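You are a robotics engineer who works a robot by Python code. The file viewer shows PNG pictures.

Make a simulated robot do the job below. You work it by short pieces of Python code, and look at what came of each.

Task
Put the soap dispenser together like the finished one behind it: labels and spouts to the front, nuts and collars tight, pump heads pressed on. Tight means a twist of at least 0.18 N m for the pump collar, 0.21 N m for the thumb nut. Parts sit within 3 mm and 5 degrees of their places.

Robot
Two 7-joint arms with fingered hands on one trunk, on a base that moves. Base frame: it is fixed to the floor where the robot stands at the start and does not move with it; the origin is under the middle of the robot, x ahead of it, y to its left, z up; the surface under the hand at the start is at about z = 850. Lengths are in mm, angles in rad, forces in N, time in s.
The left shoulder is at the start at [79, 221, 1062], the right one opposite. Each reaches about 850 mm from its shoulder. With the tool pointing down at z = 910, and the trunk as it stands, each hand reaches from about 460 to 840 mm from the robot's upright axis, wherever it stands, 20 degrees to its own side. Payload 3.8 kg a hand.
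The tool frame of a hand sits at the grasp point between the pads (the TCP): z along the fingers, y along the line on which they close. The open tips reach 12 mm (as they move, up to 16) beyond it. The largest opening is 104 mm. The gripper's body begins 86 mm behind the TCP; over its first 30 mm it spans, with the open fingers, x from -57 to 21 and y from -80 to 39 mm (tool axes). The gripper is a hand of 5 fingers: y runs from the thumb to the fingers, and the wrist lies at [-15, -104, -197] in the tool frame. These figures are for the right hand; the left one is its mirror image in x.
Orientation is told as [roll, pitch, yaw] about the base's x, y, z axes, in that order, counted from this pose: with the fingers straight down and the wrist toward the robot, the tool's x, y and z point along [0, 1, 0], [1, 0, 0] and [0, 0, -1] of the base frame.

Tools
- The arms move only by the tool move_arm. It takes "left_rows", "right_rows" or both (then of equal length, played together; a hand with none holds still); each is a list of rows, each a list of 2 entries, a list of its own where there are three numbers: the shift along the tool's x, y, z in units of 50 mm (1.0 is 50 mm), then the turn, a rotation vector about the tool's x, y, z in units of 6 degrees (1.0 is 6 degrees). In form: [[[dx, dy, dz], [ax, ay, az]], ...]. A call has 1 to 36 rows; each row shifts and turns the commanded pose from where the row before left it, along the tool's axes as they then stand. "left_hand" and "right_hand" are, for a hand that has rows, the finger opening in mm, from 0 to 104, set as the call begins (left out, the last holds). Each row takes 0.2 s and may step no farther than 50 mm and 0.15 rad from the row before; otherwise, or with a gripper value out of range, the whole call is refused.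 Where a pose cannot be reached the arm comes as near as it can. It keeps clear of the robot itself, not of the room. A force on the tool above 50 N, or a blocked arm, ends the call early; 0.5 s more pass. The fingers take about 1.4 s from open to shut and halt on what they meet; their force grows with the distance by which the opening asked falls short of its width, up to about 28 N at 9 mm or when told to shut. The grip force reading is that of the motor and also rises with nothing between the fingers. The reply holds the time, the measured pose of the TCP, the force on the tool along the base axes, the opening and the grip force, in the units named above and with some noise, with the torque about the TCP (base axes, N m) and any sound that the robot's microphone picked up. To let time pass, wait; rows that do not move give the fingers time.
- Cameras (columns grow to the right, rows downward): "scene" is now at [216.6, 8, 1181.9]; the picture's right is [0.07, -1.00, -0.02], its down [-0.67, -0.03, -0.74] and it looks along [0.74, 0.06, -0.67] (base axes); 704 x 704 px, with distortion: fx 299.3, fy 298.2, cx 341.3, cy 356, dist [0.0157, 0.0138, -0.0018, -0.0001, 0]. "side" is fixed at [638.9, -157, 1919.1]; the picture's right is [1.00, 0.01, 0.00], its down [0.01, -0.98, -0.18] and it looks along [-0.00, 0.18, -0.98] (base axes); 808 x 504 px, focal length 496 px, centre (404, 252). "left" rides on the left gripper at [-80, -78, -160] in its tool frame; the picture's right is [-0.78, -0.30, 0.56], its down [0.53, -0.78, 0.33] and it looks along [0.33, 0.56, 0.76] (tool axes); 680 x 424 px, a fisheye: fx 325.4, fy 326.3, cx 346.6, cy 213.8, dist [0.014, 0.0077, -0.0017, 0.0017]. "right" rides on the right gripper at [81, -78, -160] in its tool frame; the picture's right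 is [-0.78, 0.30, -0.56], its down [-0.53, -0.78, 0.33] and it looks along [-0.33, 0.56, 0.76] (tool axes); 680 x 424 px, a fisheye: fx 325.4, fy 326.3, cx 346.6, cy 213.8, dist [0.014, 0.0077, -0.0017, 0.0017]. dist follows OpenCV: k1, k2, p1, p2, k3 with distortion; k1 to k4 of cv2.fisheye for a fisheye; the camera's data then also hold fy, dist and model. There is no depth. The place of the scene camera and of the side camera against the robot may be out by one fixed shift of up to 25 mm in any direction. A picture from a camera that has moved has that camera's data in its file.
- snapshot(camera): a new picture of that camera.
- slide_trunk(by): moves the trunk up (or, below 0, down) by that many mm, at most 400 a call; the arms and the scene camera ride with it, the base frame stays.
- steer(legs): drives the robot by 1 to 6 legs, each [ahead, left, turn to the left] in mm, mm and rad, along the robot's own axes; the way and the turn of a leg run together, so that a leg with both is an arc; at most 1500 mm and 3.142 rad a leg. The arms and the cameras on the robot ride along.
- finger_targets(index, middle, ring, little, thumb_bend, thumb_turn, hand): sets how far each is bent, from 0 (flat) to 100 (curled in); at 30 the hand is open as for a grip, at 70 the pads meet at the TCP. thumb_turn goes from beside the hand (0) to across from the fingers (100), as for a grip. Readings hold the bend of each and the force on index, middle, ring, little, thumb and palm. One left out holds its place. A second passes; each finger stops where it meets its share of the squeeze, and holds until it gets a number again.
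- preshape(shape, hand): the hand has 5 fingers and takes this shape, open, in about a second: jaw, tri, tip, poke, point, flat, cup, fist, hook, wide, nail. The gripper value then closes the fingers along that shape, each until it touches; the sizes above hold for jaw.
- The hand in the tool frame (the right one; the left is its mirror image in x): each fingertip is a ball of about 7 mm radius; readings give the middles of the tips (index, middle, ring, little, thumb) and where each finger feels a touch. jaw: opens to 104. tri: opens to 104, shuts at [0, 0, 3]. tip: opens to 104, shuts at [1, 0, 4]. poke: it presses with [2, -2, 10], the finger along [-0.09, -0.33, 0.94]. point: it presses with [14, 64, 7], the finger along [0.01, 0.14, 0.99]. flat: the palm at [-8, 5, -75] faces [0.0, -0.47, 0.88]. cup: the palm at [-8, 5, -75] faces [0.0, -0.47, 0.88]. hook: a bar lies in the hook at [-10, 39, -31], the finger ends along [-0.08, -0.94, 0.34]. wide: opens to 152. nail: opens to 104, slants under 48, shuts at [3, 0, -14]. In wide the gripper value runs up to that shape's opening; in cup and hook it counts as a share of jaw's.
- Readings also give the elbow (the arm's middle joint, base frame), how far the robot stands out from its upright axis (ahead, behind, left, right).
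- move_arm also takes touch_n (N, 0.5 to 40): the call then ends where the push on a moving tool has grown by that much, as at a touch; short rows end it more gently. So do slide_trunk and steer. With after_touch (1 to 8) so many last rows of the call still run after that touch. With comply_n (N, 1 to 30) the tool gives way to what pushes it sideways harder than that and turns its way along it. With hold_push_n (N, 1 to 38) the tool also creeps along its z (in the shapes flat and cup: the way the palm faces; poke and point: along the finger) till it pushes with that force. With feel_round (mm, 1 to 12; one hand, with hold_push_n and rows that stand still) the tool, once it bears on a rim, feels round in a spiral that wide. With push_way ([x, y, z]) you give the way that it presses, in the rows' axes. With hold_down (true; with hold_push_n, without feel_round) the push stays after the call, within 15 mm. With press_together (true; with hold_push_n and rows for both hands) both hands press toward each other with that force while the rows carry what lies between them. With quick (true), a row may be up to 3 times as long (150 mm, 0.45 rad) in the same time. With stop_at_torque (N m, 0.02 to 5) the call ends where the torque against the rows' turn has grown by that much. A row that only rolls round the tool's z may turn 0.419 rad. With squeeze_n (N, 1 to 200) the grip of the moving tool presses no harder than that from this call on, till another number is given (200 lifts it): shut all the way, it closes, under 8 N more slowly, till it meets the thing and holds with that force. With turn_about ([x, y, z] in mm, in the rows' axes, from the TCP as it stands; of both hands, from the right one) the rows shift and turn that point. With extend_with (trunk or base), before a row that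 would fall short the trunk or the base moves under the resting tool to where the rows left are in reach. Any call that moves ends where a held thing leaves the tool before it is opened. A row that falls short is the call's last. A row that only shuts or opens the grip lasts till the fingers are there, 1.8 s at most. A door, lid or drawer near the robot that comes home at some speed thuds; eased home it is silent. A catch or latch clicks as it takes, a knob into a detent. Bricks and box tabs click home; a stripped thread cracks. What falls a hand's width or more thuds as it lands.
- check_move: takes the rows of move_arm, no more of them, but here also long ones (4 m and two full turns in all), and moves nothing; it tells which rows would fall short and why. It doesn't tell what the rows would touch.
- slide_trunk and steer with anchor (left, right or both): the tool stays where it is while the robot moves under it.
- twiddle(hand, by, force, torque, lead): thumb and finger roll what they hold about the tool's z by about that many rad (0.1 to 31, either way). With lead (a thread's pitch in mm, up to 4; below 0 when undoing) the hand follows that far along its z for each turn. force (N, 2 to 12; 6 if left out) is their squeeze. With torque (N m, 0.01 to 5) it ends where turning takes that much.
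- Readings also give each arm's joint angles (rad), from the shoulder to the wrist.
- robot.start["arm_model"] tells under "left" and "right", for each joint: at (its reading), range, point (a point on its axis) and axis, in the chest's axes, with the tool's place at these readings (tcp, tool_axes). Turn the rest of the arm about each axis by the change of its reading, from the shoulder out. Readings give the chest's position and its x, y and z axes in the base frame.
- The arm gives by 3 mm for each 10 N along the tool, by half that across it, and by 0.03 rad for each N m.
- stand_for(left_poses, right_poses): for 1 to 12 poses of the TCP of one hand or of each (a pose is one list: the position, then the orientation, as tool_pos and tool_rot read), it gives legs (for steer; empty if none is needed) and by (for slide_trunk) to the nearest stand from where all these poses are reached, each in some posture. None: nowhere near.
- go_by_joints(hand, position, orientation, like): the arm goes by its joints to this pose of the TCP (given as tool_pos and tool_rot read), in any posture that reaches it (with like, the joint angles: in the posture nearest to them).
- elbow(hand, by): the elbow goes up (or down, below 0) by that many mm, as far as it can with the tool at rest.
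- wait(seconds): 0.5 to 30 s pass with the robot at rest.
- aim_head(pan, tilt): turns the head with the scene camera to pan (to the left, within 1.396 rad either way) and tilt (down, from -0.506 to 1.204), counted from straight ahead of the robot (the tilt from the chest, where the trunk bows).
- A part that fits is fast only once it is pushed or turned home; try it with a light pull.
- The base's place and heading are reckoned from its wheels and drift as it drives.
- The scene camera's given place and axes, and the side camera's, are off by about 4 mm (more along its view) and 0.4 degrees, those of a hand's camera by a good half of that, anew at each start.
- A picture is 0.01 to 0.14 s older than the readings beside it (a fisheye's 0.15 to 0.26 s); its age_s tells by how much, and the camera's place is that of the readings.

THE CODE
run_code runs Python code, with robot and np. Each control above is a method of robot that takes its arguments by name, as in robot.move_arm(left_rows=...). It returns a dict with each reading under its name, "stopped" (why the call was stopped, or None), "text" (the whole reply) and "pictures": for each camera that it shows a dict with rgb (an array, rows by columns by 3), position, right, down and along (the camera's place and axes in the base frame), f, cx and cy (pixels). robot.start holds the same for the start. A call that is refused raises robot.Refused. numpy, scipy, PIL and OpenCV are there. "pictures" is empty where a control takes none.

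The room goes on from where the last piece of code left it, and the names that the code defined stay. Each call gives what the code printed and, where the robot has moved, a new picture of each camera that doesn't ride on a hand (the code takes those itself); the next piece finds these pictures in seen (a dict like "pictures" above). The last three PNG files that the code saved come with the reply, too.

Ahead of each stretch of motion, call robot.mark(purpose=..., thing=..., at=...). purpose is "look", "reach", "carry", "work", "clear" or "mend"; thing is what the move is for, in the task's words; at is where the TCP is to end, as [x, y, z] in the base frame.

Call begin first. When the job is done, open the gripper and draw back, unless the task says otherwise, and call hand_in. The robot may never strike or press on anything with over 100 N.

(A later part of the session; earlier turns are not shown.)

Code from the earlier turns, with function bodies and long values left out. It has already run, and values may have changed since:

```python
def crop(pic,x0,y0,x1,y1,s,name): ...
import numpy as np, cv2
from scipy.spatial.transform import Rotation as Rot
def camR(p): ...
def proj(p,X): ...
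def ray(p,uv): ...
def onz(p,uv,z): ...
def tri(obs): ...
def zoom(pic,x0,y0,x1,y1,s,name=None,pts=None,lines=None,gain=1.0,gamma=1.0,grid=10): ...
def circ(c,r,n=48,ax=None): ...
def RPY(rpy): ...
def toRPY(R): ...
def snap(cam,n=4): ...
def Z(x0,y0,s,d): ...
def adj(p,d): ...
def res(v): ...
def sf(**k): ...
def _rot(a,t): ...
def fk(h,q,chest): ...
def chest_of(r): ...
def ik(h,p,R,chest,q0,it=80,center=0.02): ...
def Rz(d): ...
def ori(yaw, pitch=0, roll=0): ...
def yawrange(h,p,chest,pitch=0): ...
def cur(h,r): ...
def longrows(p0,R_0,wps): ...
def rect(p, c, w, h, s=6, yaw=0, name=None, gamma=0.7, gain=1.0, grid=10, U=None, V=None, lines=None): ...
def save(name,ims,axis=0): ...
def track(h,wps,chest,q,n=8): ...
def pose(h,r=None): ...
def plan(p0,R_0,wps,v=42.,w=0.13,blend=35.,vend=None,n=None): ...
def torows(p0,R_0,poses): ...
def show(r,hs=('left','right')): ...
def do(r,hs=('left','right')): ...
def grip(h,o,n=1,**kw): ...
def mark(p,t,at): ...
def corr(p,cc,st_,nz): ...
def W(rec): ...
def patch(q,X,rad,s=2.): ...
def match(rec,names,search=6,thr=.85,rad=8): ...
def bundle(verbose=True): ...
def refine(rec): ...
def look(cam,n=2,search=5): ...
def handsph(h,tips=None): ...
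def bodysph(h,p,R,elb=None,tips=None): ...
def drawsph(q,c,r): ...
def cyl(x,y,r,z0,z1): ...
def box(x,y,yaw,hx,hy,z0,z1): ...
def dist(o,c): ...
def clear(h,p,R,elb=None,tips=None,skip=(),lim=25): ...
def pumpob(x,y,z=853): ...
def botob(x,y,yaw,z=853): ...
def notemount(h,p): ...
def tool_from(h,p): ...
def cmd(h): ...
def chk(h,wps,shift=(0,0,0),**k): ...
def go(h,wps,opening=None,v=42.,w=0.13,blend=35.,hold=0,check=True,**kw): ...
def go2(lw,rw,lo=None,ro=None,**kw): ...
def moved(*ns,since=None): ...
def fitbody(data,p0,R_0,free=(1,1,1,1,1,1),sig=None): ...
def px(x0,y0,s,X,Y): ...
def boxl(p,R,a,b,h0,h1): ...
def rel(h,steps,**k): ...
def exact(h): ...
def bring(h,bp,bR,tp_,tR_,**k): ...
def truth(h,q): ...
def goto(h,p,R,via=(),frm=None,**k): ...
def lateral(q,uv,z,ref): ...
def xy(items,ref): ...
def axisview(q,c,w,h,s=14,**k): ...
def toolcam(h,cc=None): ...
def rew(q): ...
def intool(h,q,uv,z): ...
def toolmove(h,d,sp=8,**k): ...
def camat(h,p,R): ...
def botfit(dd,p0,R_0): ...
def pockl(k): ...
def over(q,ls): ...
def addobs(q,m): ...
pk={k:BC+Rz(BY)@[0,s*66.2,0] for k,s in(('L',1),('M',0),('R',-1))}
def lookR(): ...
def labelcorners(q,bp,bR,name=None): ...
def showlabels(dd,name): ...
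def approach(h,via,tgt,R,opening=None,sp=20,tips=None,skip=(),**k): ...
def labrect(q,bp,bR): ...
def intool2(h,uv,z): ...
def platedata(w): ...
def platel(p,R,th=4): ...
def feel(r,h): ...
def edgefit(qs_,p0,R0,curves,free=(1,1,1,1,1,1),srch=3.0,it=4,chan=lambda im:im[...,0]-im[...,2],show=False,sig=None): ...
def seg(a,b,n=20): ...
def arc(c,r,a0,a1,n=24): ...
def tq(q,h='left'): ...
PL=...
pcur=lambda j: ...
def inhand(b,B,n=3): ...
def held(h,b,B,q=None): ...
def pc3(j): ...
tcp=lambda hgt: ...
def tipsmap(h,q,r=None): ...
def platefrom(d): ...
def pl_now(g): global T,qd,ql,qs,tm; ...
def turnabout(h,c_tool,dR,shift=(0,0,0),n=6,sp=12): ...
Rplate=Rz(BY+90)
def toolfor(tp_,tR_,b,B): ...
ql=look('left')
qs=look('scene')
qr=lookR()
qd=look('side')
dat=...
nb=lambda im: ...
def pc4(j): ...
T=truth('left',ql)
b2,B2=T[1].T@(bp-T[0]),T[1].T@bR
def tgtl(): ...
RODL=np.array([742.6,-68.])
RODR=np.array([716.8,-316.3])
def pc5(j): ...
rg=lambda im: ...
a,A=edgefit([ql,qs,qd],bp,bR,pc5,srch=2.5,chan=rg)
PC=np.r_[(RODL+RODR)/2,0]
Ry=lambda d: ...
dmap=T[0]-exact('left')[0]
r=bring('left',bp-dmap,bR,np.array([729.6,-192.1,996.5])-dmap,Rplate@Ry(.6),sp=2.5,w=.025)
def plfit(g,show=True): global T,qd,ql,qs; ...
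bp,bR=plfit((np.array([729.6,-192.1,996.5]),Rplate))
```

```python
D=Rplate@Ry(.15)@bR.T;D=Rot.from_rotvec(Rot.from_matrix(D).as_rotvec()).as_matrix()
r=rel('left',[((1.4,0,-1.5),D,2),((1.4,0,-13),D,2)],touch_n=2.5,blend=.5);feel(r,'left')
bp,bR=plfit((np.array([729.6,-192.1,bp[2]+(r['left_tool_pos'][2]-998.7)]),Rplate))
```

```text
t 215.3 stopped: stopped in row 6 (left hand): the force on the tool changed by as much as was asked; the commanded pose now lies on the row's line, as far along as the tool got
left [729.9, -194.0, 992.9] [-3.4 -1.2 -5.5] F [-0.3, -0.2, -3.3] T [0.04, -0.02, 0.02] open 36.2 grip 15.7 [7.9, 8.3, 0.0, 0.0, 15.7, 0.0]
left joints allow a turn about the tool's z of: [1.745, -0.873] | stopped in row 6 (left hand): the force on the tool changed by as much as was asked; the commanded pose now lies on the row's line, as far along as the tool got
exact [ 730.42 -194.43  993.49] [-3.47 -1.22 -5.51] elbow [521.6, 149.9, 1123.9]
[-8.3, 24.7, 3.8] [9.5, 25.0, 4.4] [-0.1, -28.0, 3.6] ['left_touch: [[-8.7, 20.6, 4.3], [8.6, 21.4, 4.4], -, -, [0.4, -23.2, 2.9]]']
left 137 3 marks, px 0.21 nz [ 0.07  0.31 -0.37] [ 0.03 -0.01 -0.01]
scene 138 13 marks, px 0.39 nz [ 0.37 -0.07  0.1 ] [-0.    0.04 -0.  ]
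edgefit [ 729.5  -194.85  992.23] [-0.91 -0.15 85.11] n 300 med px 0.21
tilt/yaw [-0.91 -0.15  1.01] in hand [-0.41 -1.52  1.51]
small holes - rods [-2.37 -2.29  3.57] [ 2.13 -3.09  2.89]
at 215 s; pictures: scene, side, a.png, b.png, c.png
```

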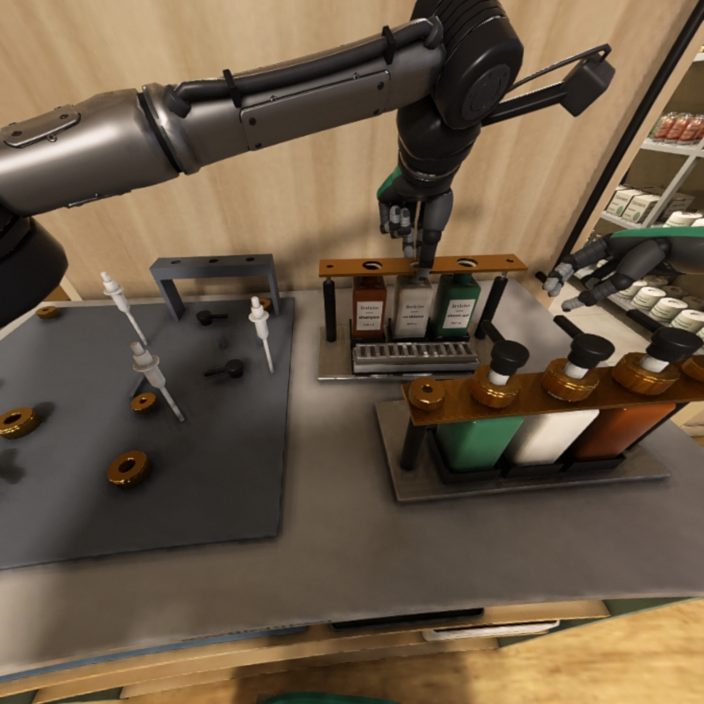

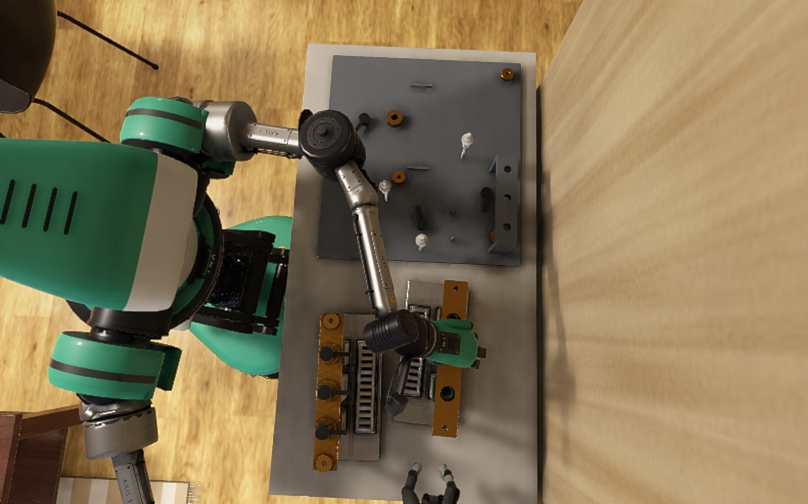

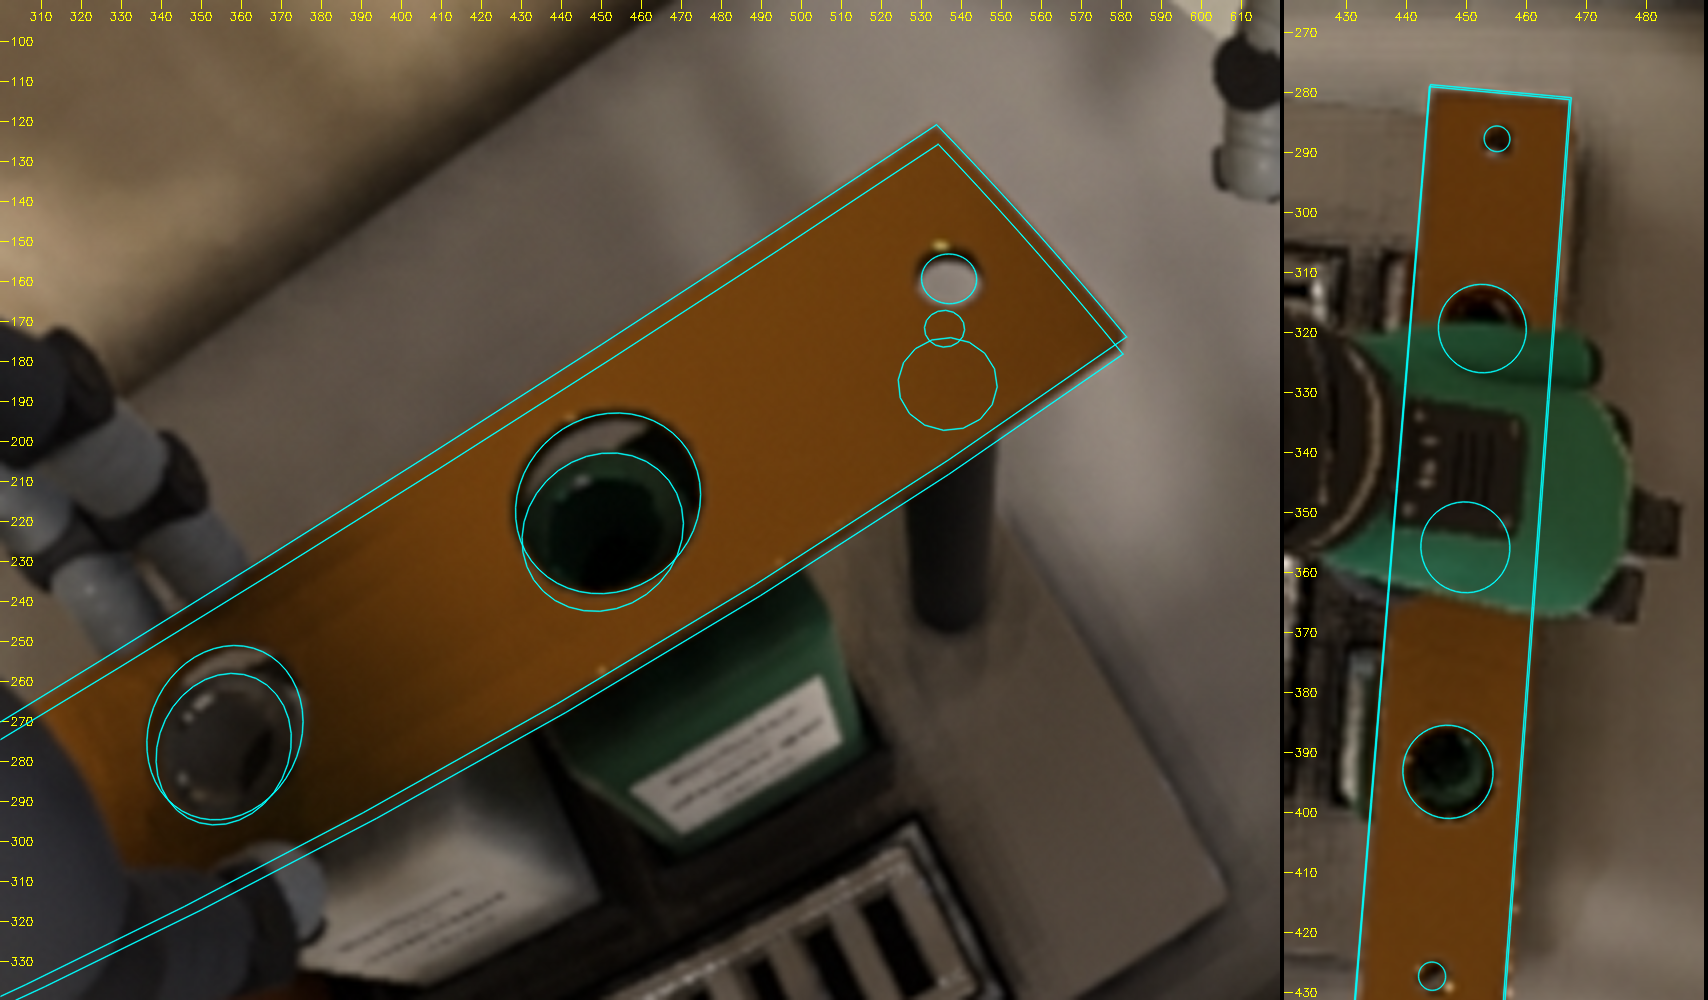

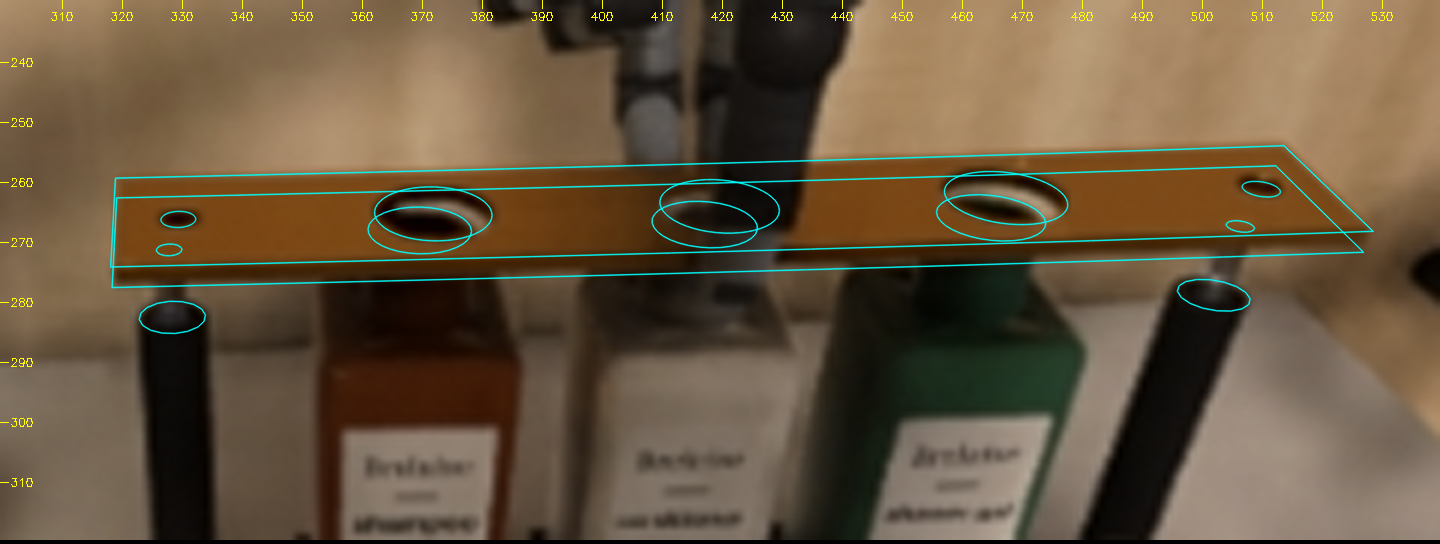

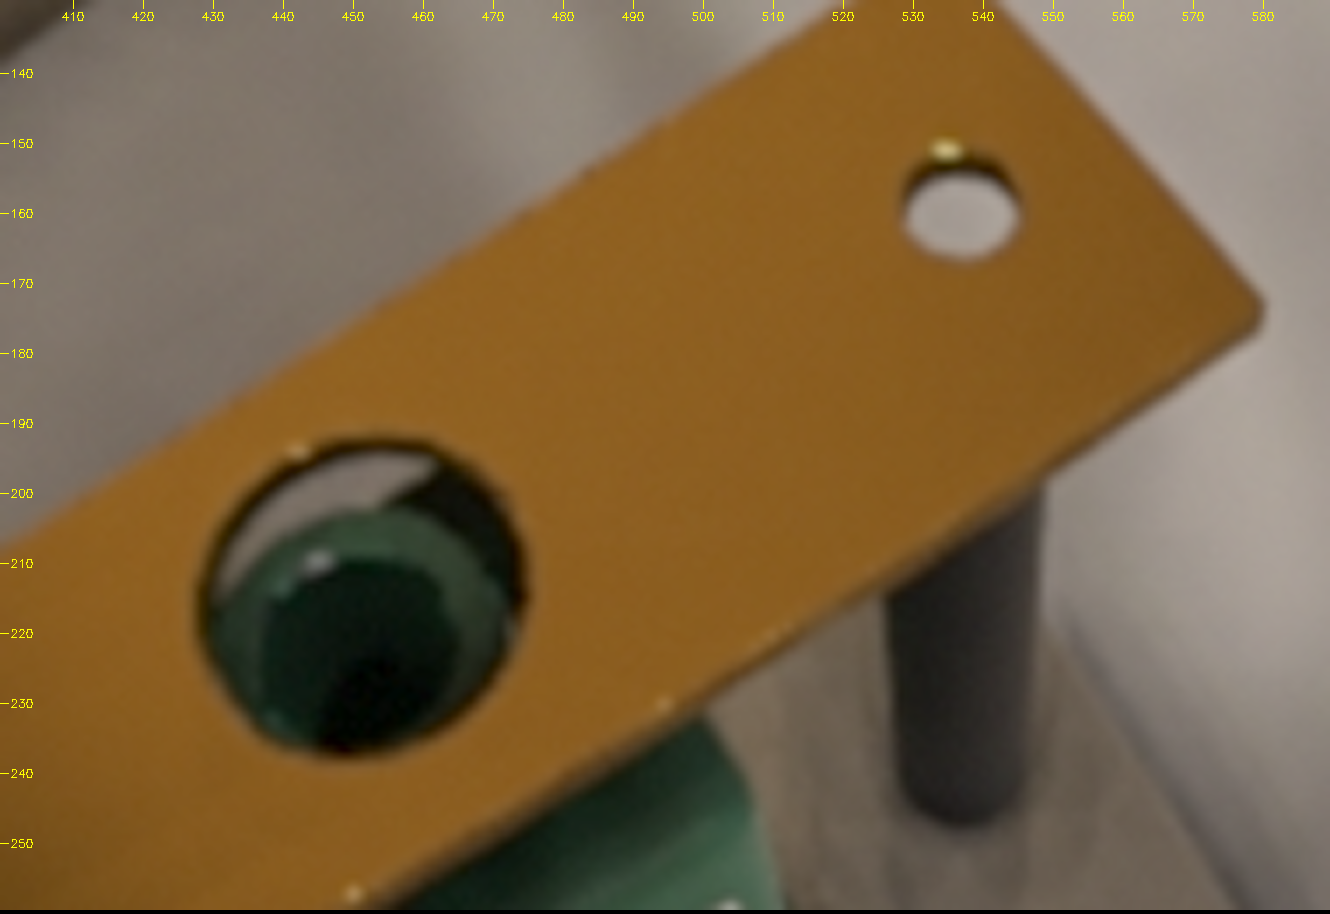

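```python
D=Rot.from_rotvec([0,np.radians(.6),np.radians(-.7)]).as_matrix()
r=rel('left',[((0.1,2.6,.3),D,1.5)],hold=1);feel(r,'left')
bp,bR=plfit((bp+[0,2.6,0],Rplate))
```

```text
t 216.4 stopped: None
left [730.0, -191.1, 994.0] [-3.4 -0.6 -6.5] F [0.1, -0.9, -4.0] T [0.01, -0.04, 0.02] open 36.1 grip 15.6 [7.8, 7.6, 0.0, 0.0, 15.5, 0.0]
left joints allow a turn about the tool's z of: [1.745, -0.873]
exact [ 730.29 -192.3   994.14] [-3.45 -0.64 -6.51] elbow [521.0, 150.4, 1126.0]
[-8.3, 24.7, 3.8] [8.1, 24.5, 4.4] [-0.1, -28.0, 3.6] ['left_touch: [[-9.5, 20.6, 3.9], [9.1, 21.6, 5.1], -, -, [-0.2, -22.5, 2.7]]']
left 140 4 marks, px 1.03 nz [1.05 1.15 0.46] [ 0.09 -0.08 -0.05]
scene 141 13 marks, px 0.31 nz [0.15 0.05 0.18] [-0.01  0.04 -0.01]
edgefit [ 730.37 -192.47  992.24] [-0.02  0.1  84.05] n 298 med px 0.27
tilt/yaw [-0.02  0.1  -0.05] in hand [-0.3  -1.54  2.73]
small holes - rods [ 0.74 -0.16  3.03] [ 0.61 -0.51  3.46]
at 216 s; pictures: scene, side, a.png, b.png, c.png
```

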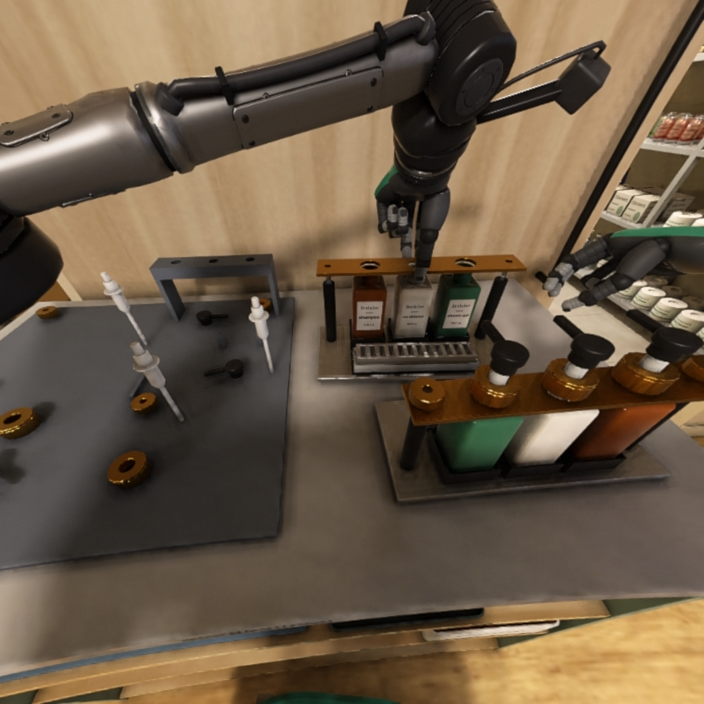

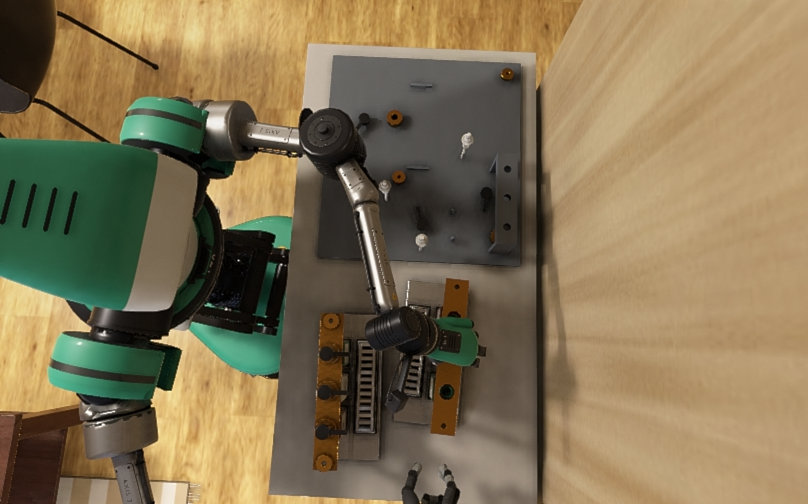

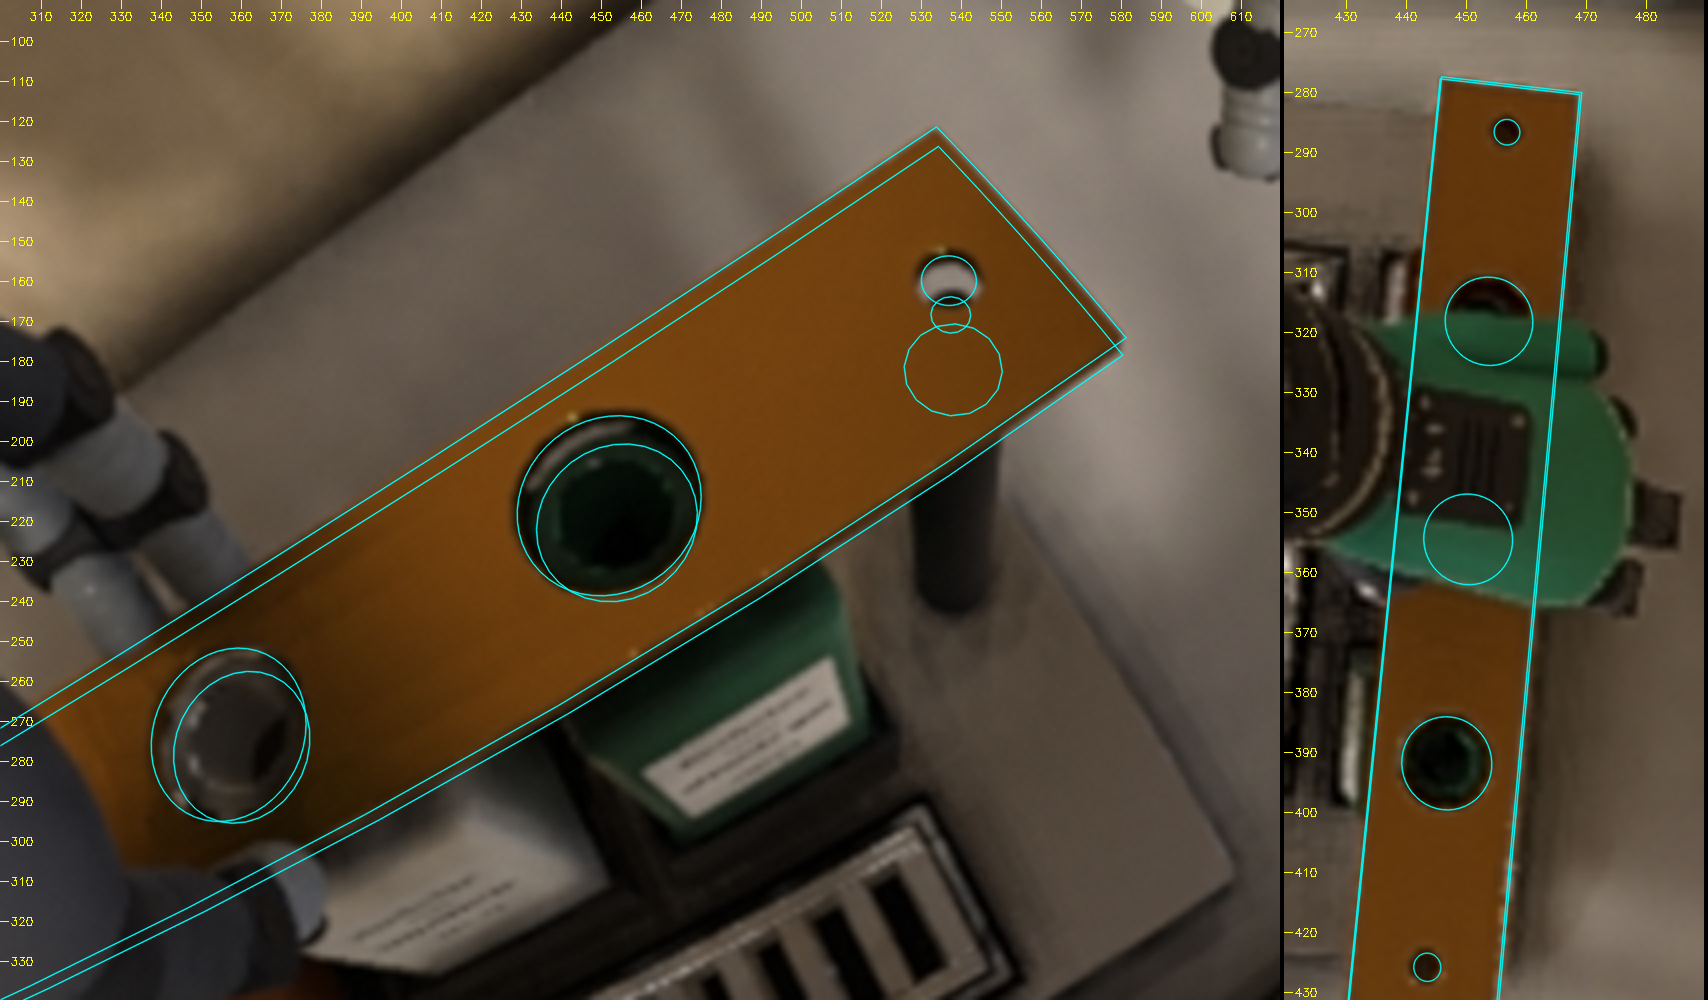

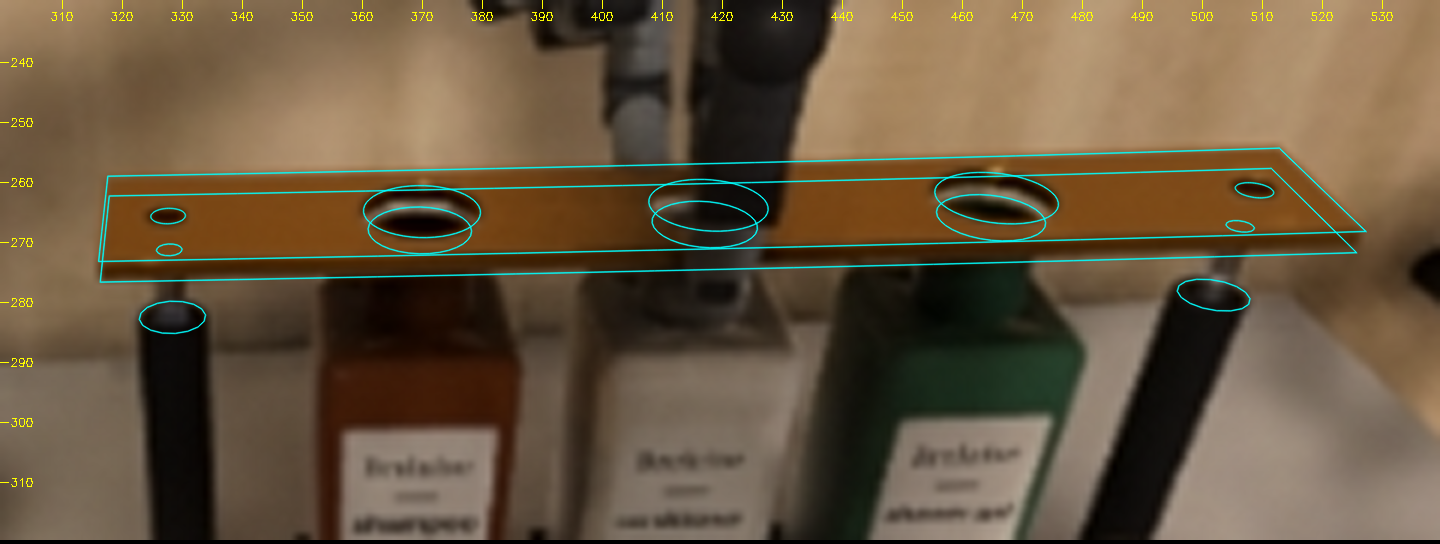

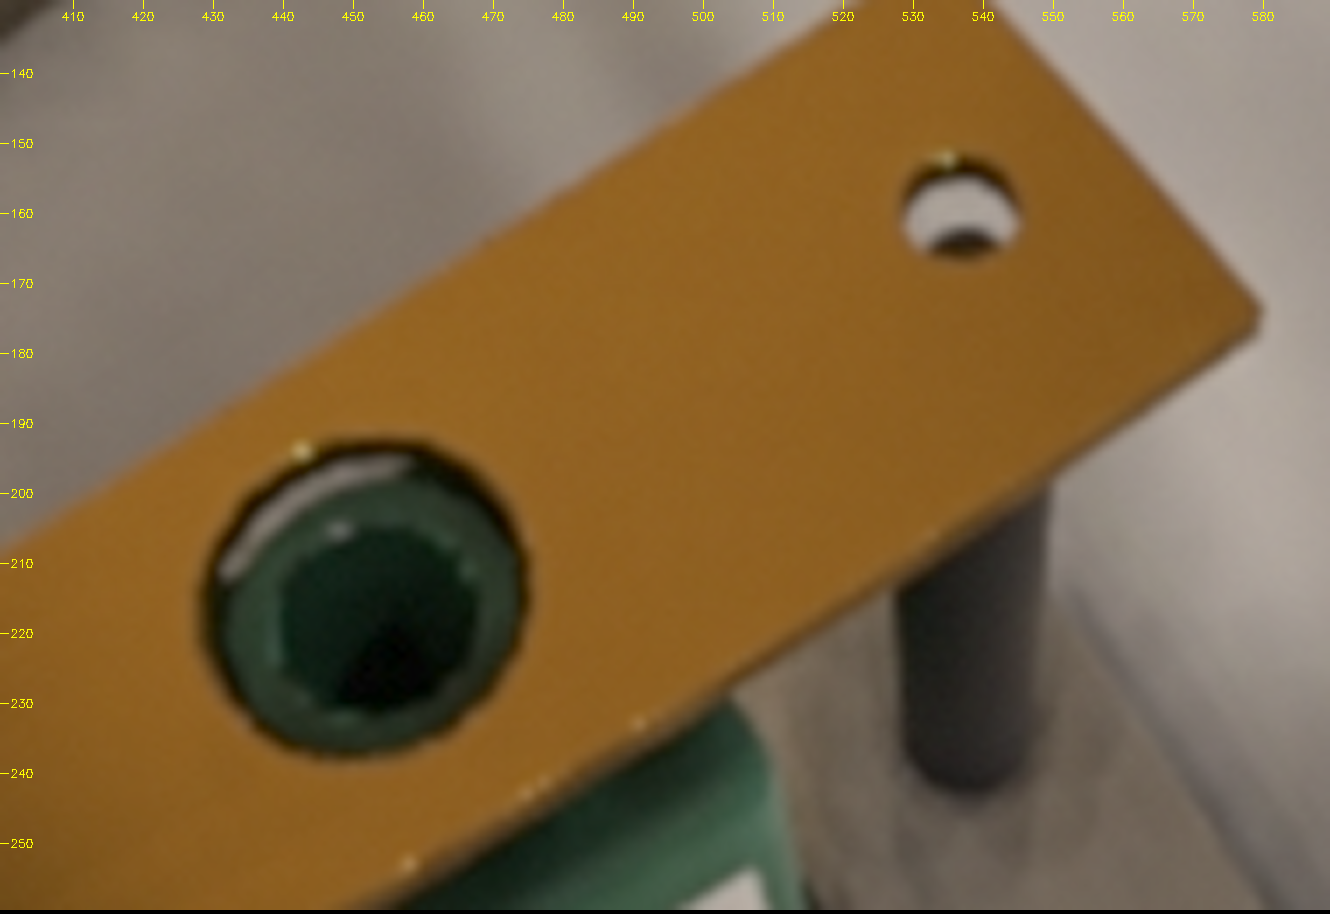

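```python
z0=exact('left')[0][2]
r=rel('left',[((-.3,.7,-2),0,1.5),((-.3,.7,-22),0,2)],touch_n=3,blend=.5);feel(r,'left')
bp,bR=plfit((np.array([729.7,-192.1,bp[2]+(exact('left')[0][2]-z0)]),Rplate))
```

```text
t 219.3 stopped: stopped in row 12 (left hand): the force on the tool changed by as much as was asked; the commanded pose now lies on the row's line, as far along as the tool got
left [730.0, -190.9, 977.2] [-3.4 -0.7 -6.5] F [-0.7, -1.9, -3.3] T [-0.01, -0.06, 0.0] open 35.8 grip 16.2 [7.8, 9.2, 0.1, 0.0, 16.0, 0.1]
left joints allow a turn about the tool's z of: [1.745, -0.873] | stopped in row 12 (left hand): the force on the tool changed by as much as was asked; the commanded pose now lies on the row's line, as far along as the tool got
exact [ 730.33 -191.02  977.84] [-3.41 -0.73 -6.53] elbow [523.3, 156.7, 1120.1]
[-8.3, 24.7, 3.8] [8.1, 24.5, 4.4] [-0.1, -28.0, 3.6] ['left_touch: [[-9.4, 20.2, 4.1], [8.6, 21.6, 6.3], -, -, [0.2, -22.9, 3.4]]']
left 143 3 marks, px 0.20 nz [-0.05  0.56 -0.49] [ 0.03 -0.    0.01]
scene 144 12 marks, px 0.42 nz [-0.07  0.11  0.28] [-0.01  0.03 -0.03]
edgefit [ 729.09 -191.24  975.49] [-1.05  1.65 84.17] n 287 med px 0.25
tilt/yaw [-1.05  1.65  0.07] in hand [-0.78 -1.45  2.56]
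small holes - rods [ -0.75   0.91 -17.11] [-0.31  0.61 -9.9 ]
at 219 s; pictures: scene, side, a.png, b.png, c.png
```

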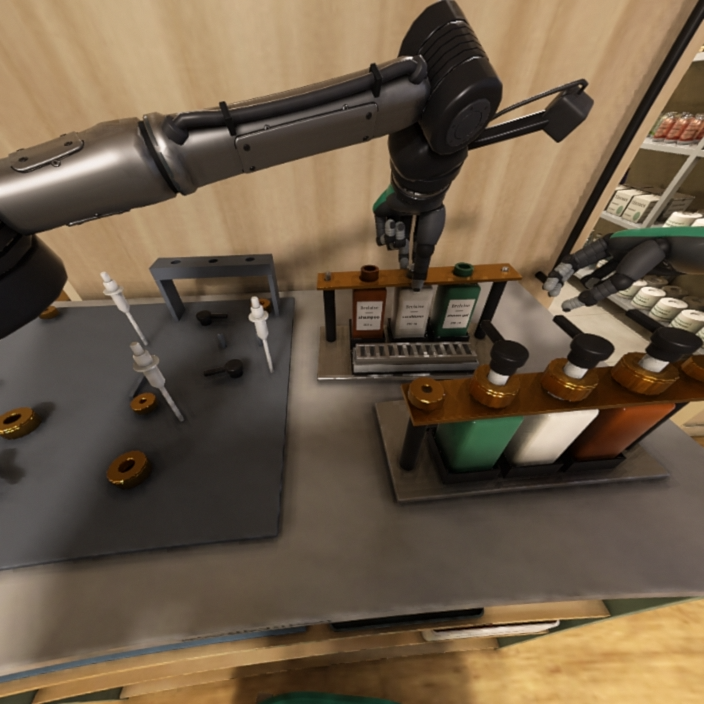

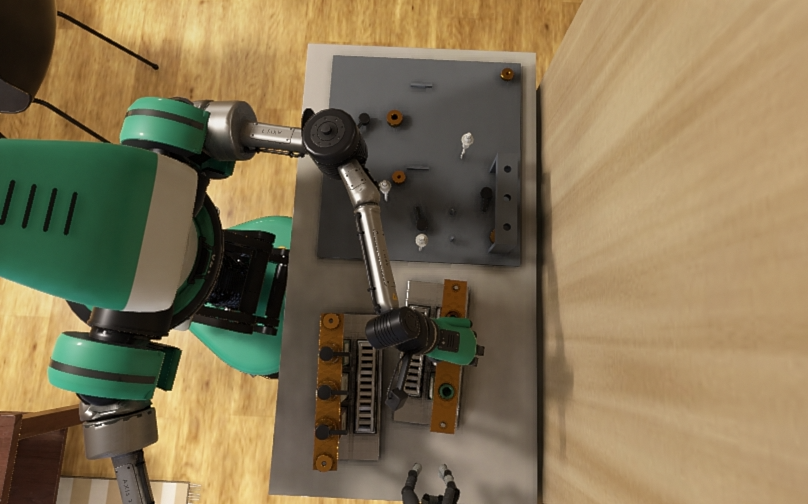

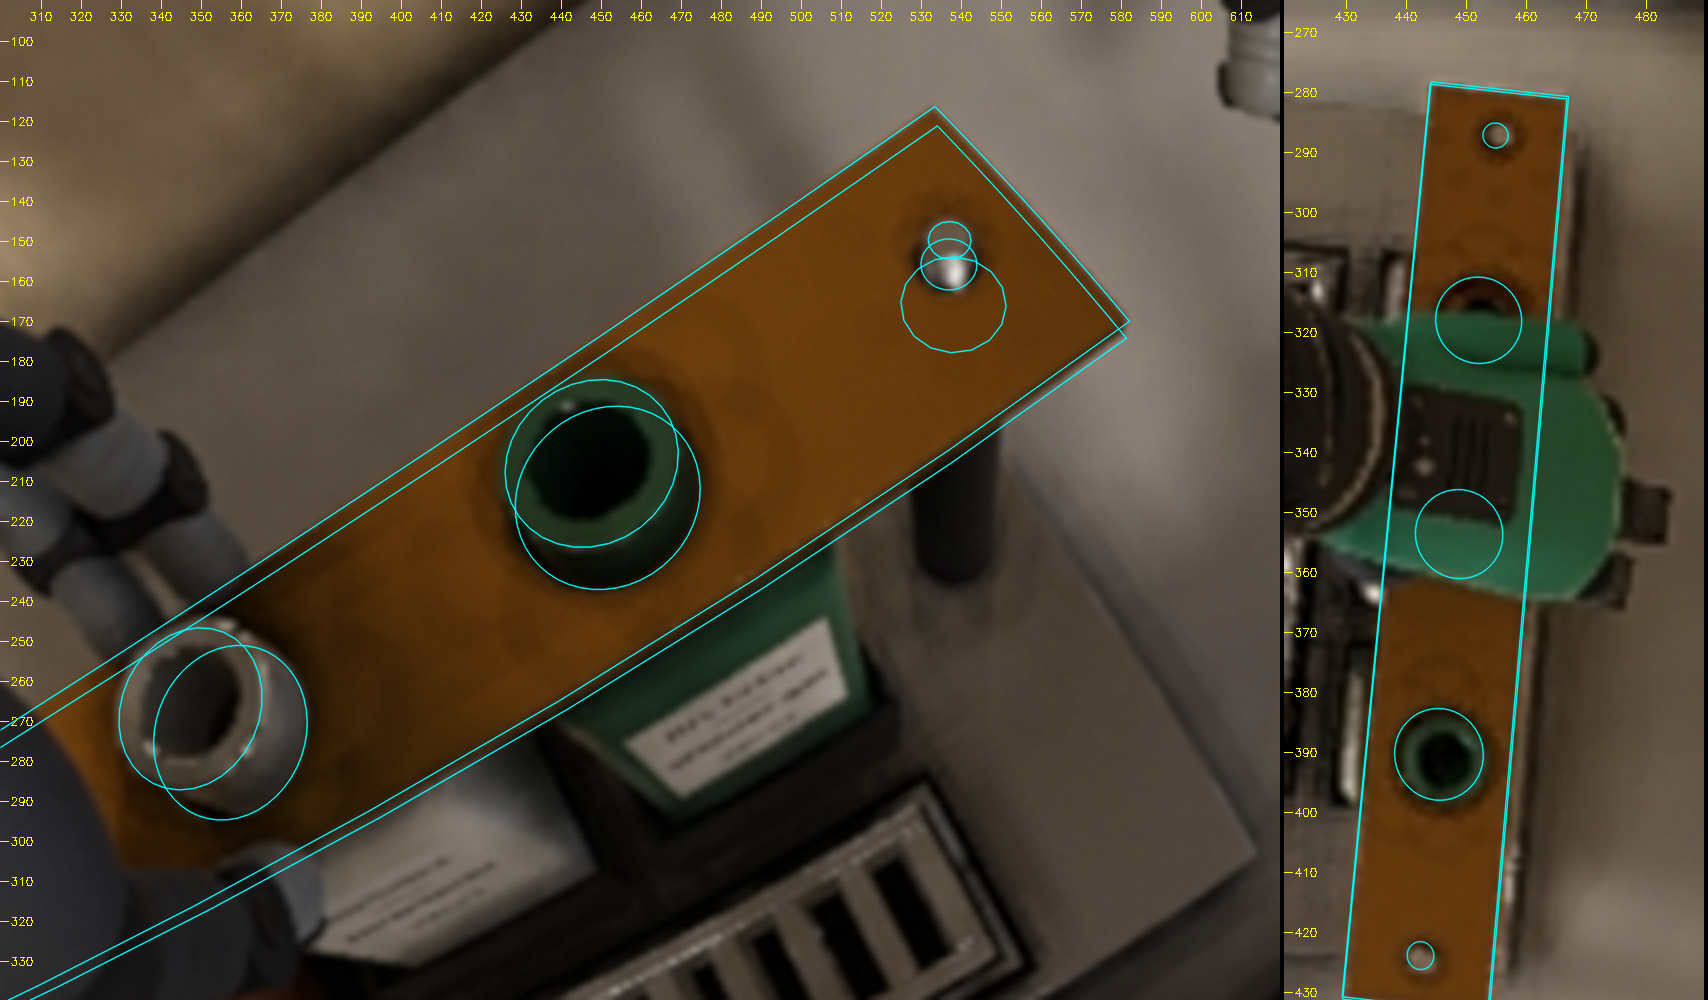

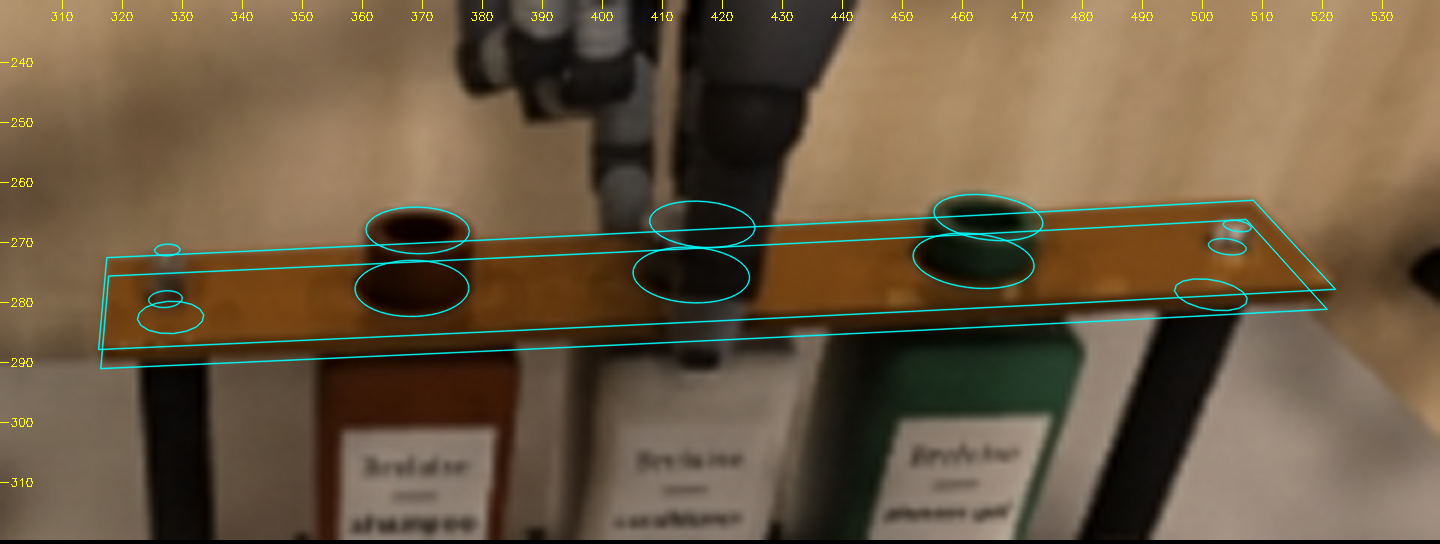

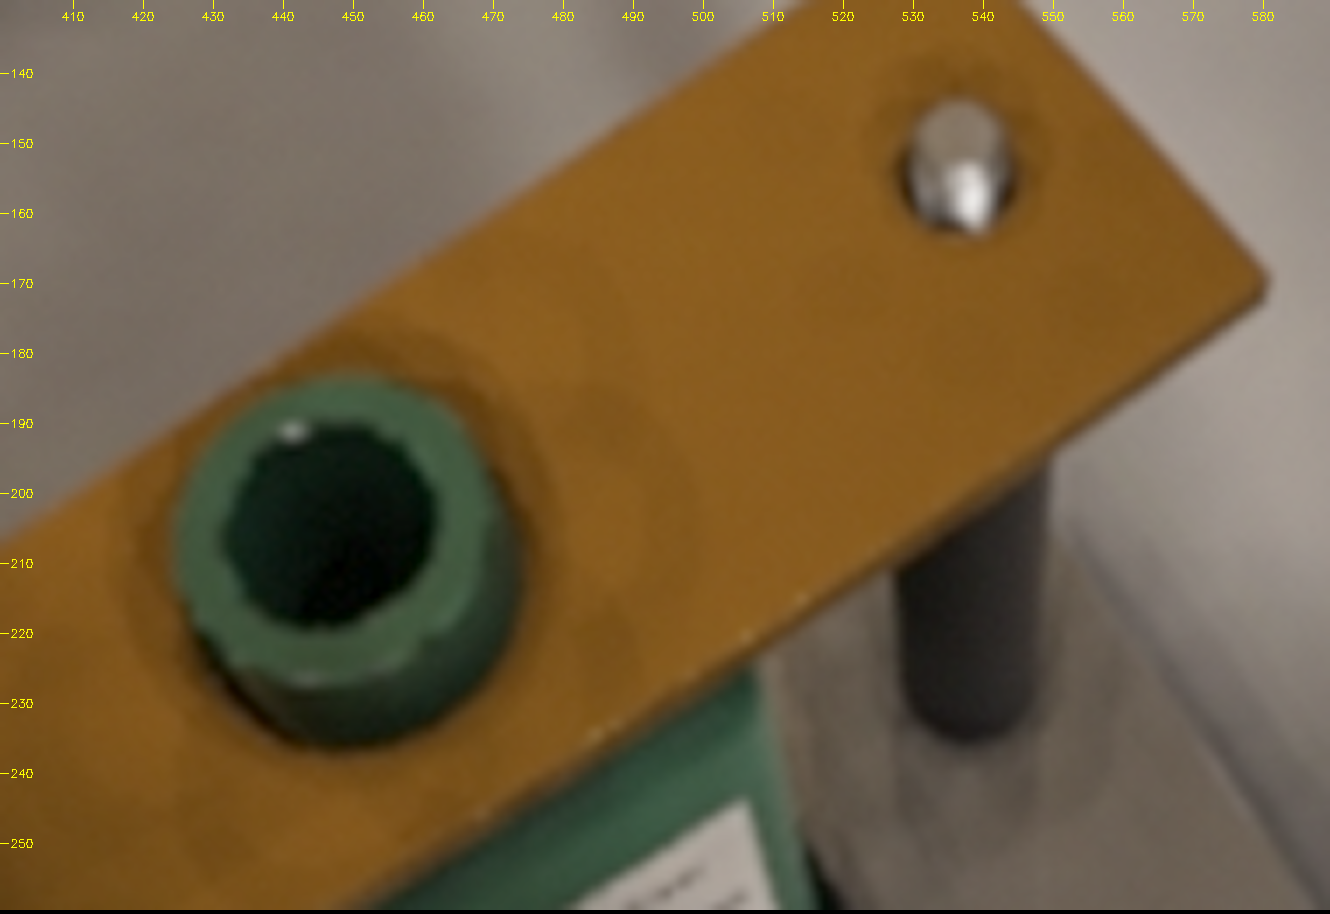

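```python
z0=exact('left')[0][2]
D=Rot.from_rotvec(Rplate[:,1]*np.radians(-1.6)).as_matrix()
r=rel('left',[((.2,-1.5,-.3),0,1.2),((.2,-1.5,-5.5),D,1.3)],touch_n=4,blend=.3);feel(r,'left')
bp,bR=plfit((np.array([729.7,-192.1,bp[2]+(exact('left')[0][2]-z0)]),Rplate@Ry(.5)))
```

```text
t 221.2 stopped: stopped in row 7 (left hand): the force on the tool changed by as much as was asked; the commanded pose now lies on the row's line, as far along as the tool got
left [731.4, -191.4, 978.7] [-2.8 -0.7 -6.1] F [2.8, 0.4, 4.1] T [0.02, 0.15, 0.04] open 33.0 grip 15.7 [7.0, 7.5, 0.1, 0.1, 18.4, 0.0]
left joints allow a turn about the tool's z of: [1.745, -0.873] | stopped in row 7 (left hand): the force on the tool changed by as much as was asked; the commanded pose now lies on the row's line, as far along as the tool got
exact [ 730.91 -192.15  978.64] [-2.78 -0.69 -6.09] elbow [521.5, 151.2, 1118.9]
[-8.9, 24.1, 4.4] [9.7, 24.1, 4.4] [0.8, -22.2, 1.9] ['left_touch: [[-8.9, 19.7, 4.4], [9.2, 18.6, 5.4], -, -, [5.2, -22.7, 10.3]]']
left 146 4 marks, px 2.78 nz [-0.28 -0.23 -0.63] [ 0.01  0.02 -0.01]
scene 147 12 marks, px 0.29 nz [ 0.02 -0.24  0.21] [0.01 0.02 0.03]
edgefit [ 728.24 -192.33  974.26] [-6.46  0.1  84.09] n 252 med px 0.29
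tilt/yaw [-6.46  0.1  -0.01] in hand [ 0.74 -1.97  3.63]
small holes - rods [ -0.93  -0.06 -14.92] [ -0.87  -0.43 -14.49]
at 221 s; pictures: scene, side, a.png, b.png, c.png
```

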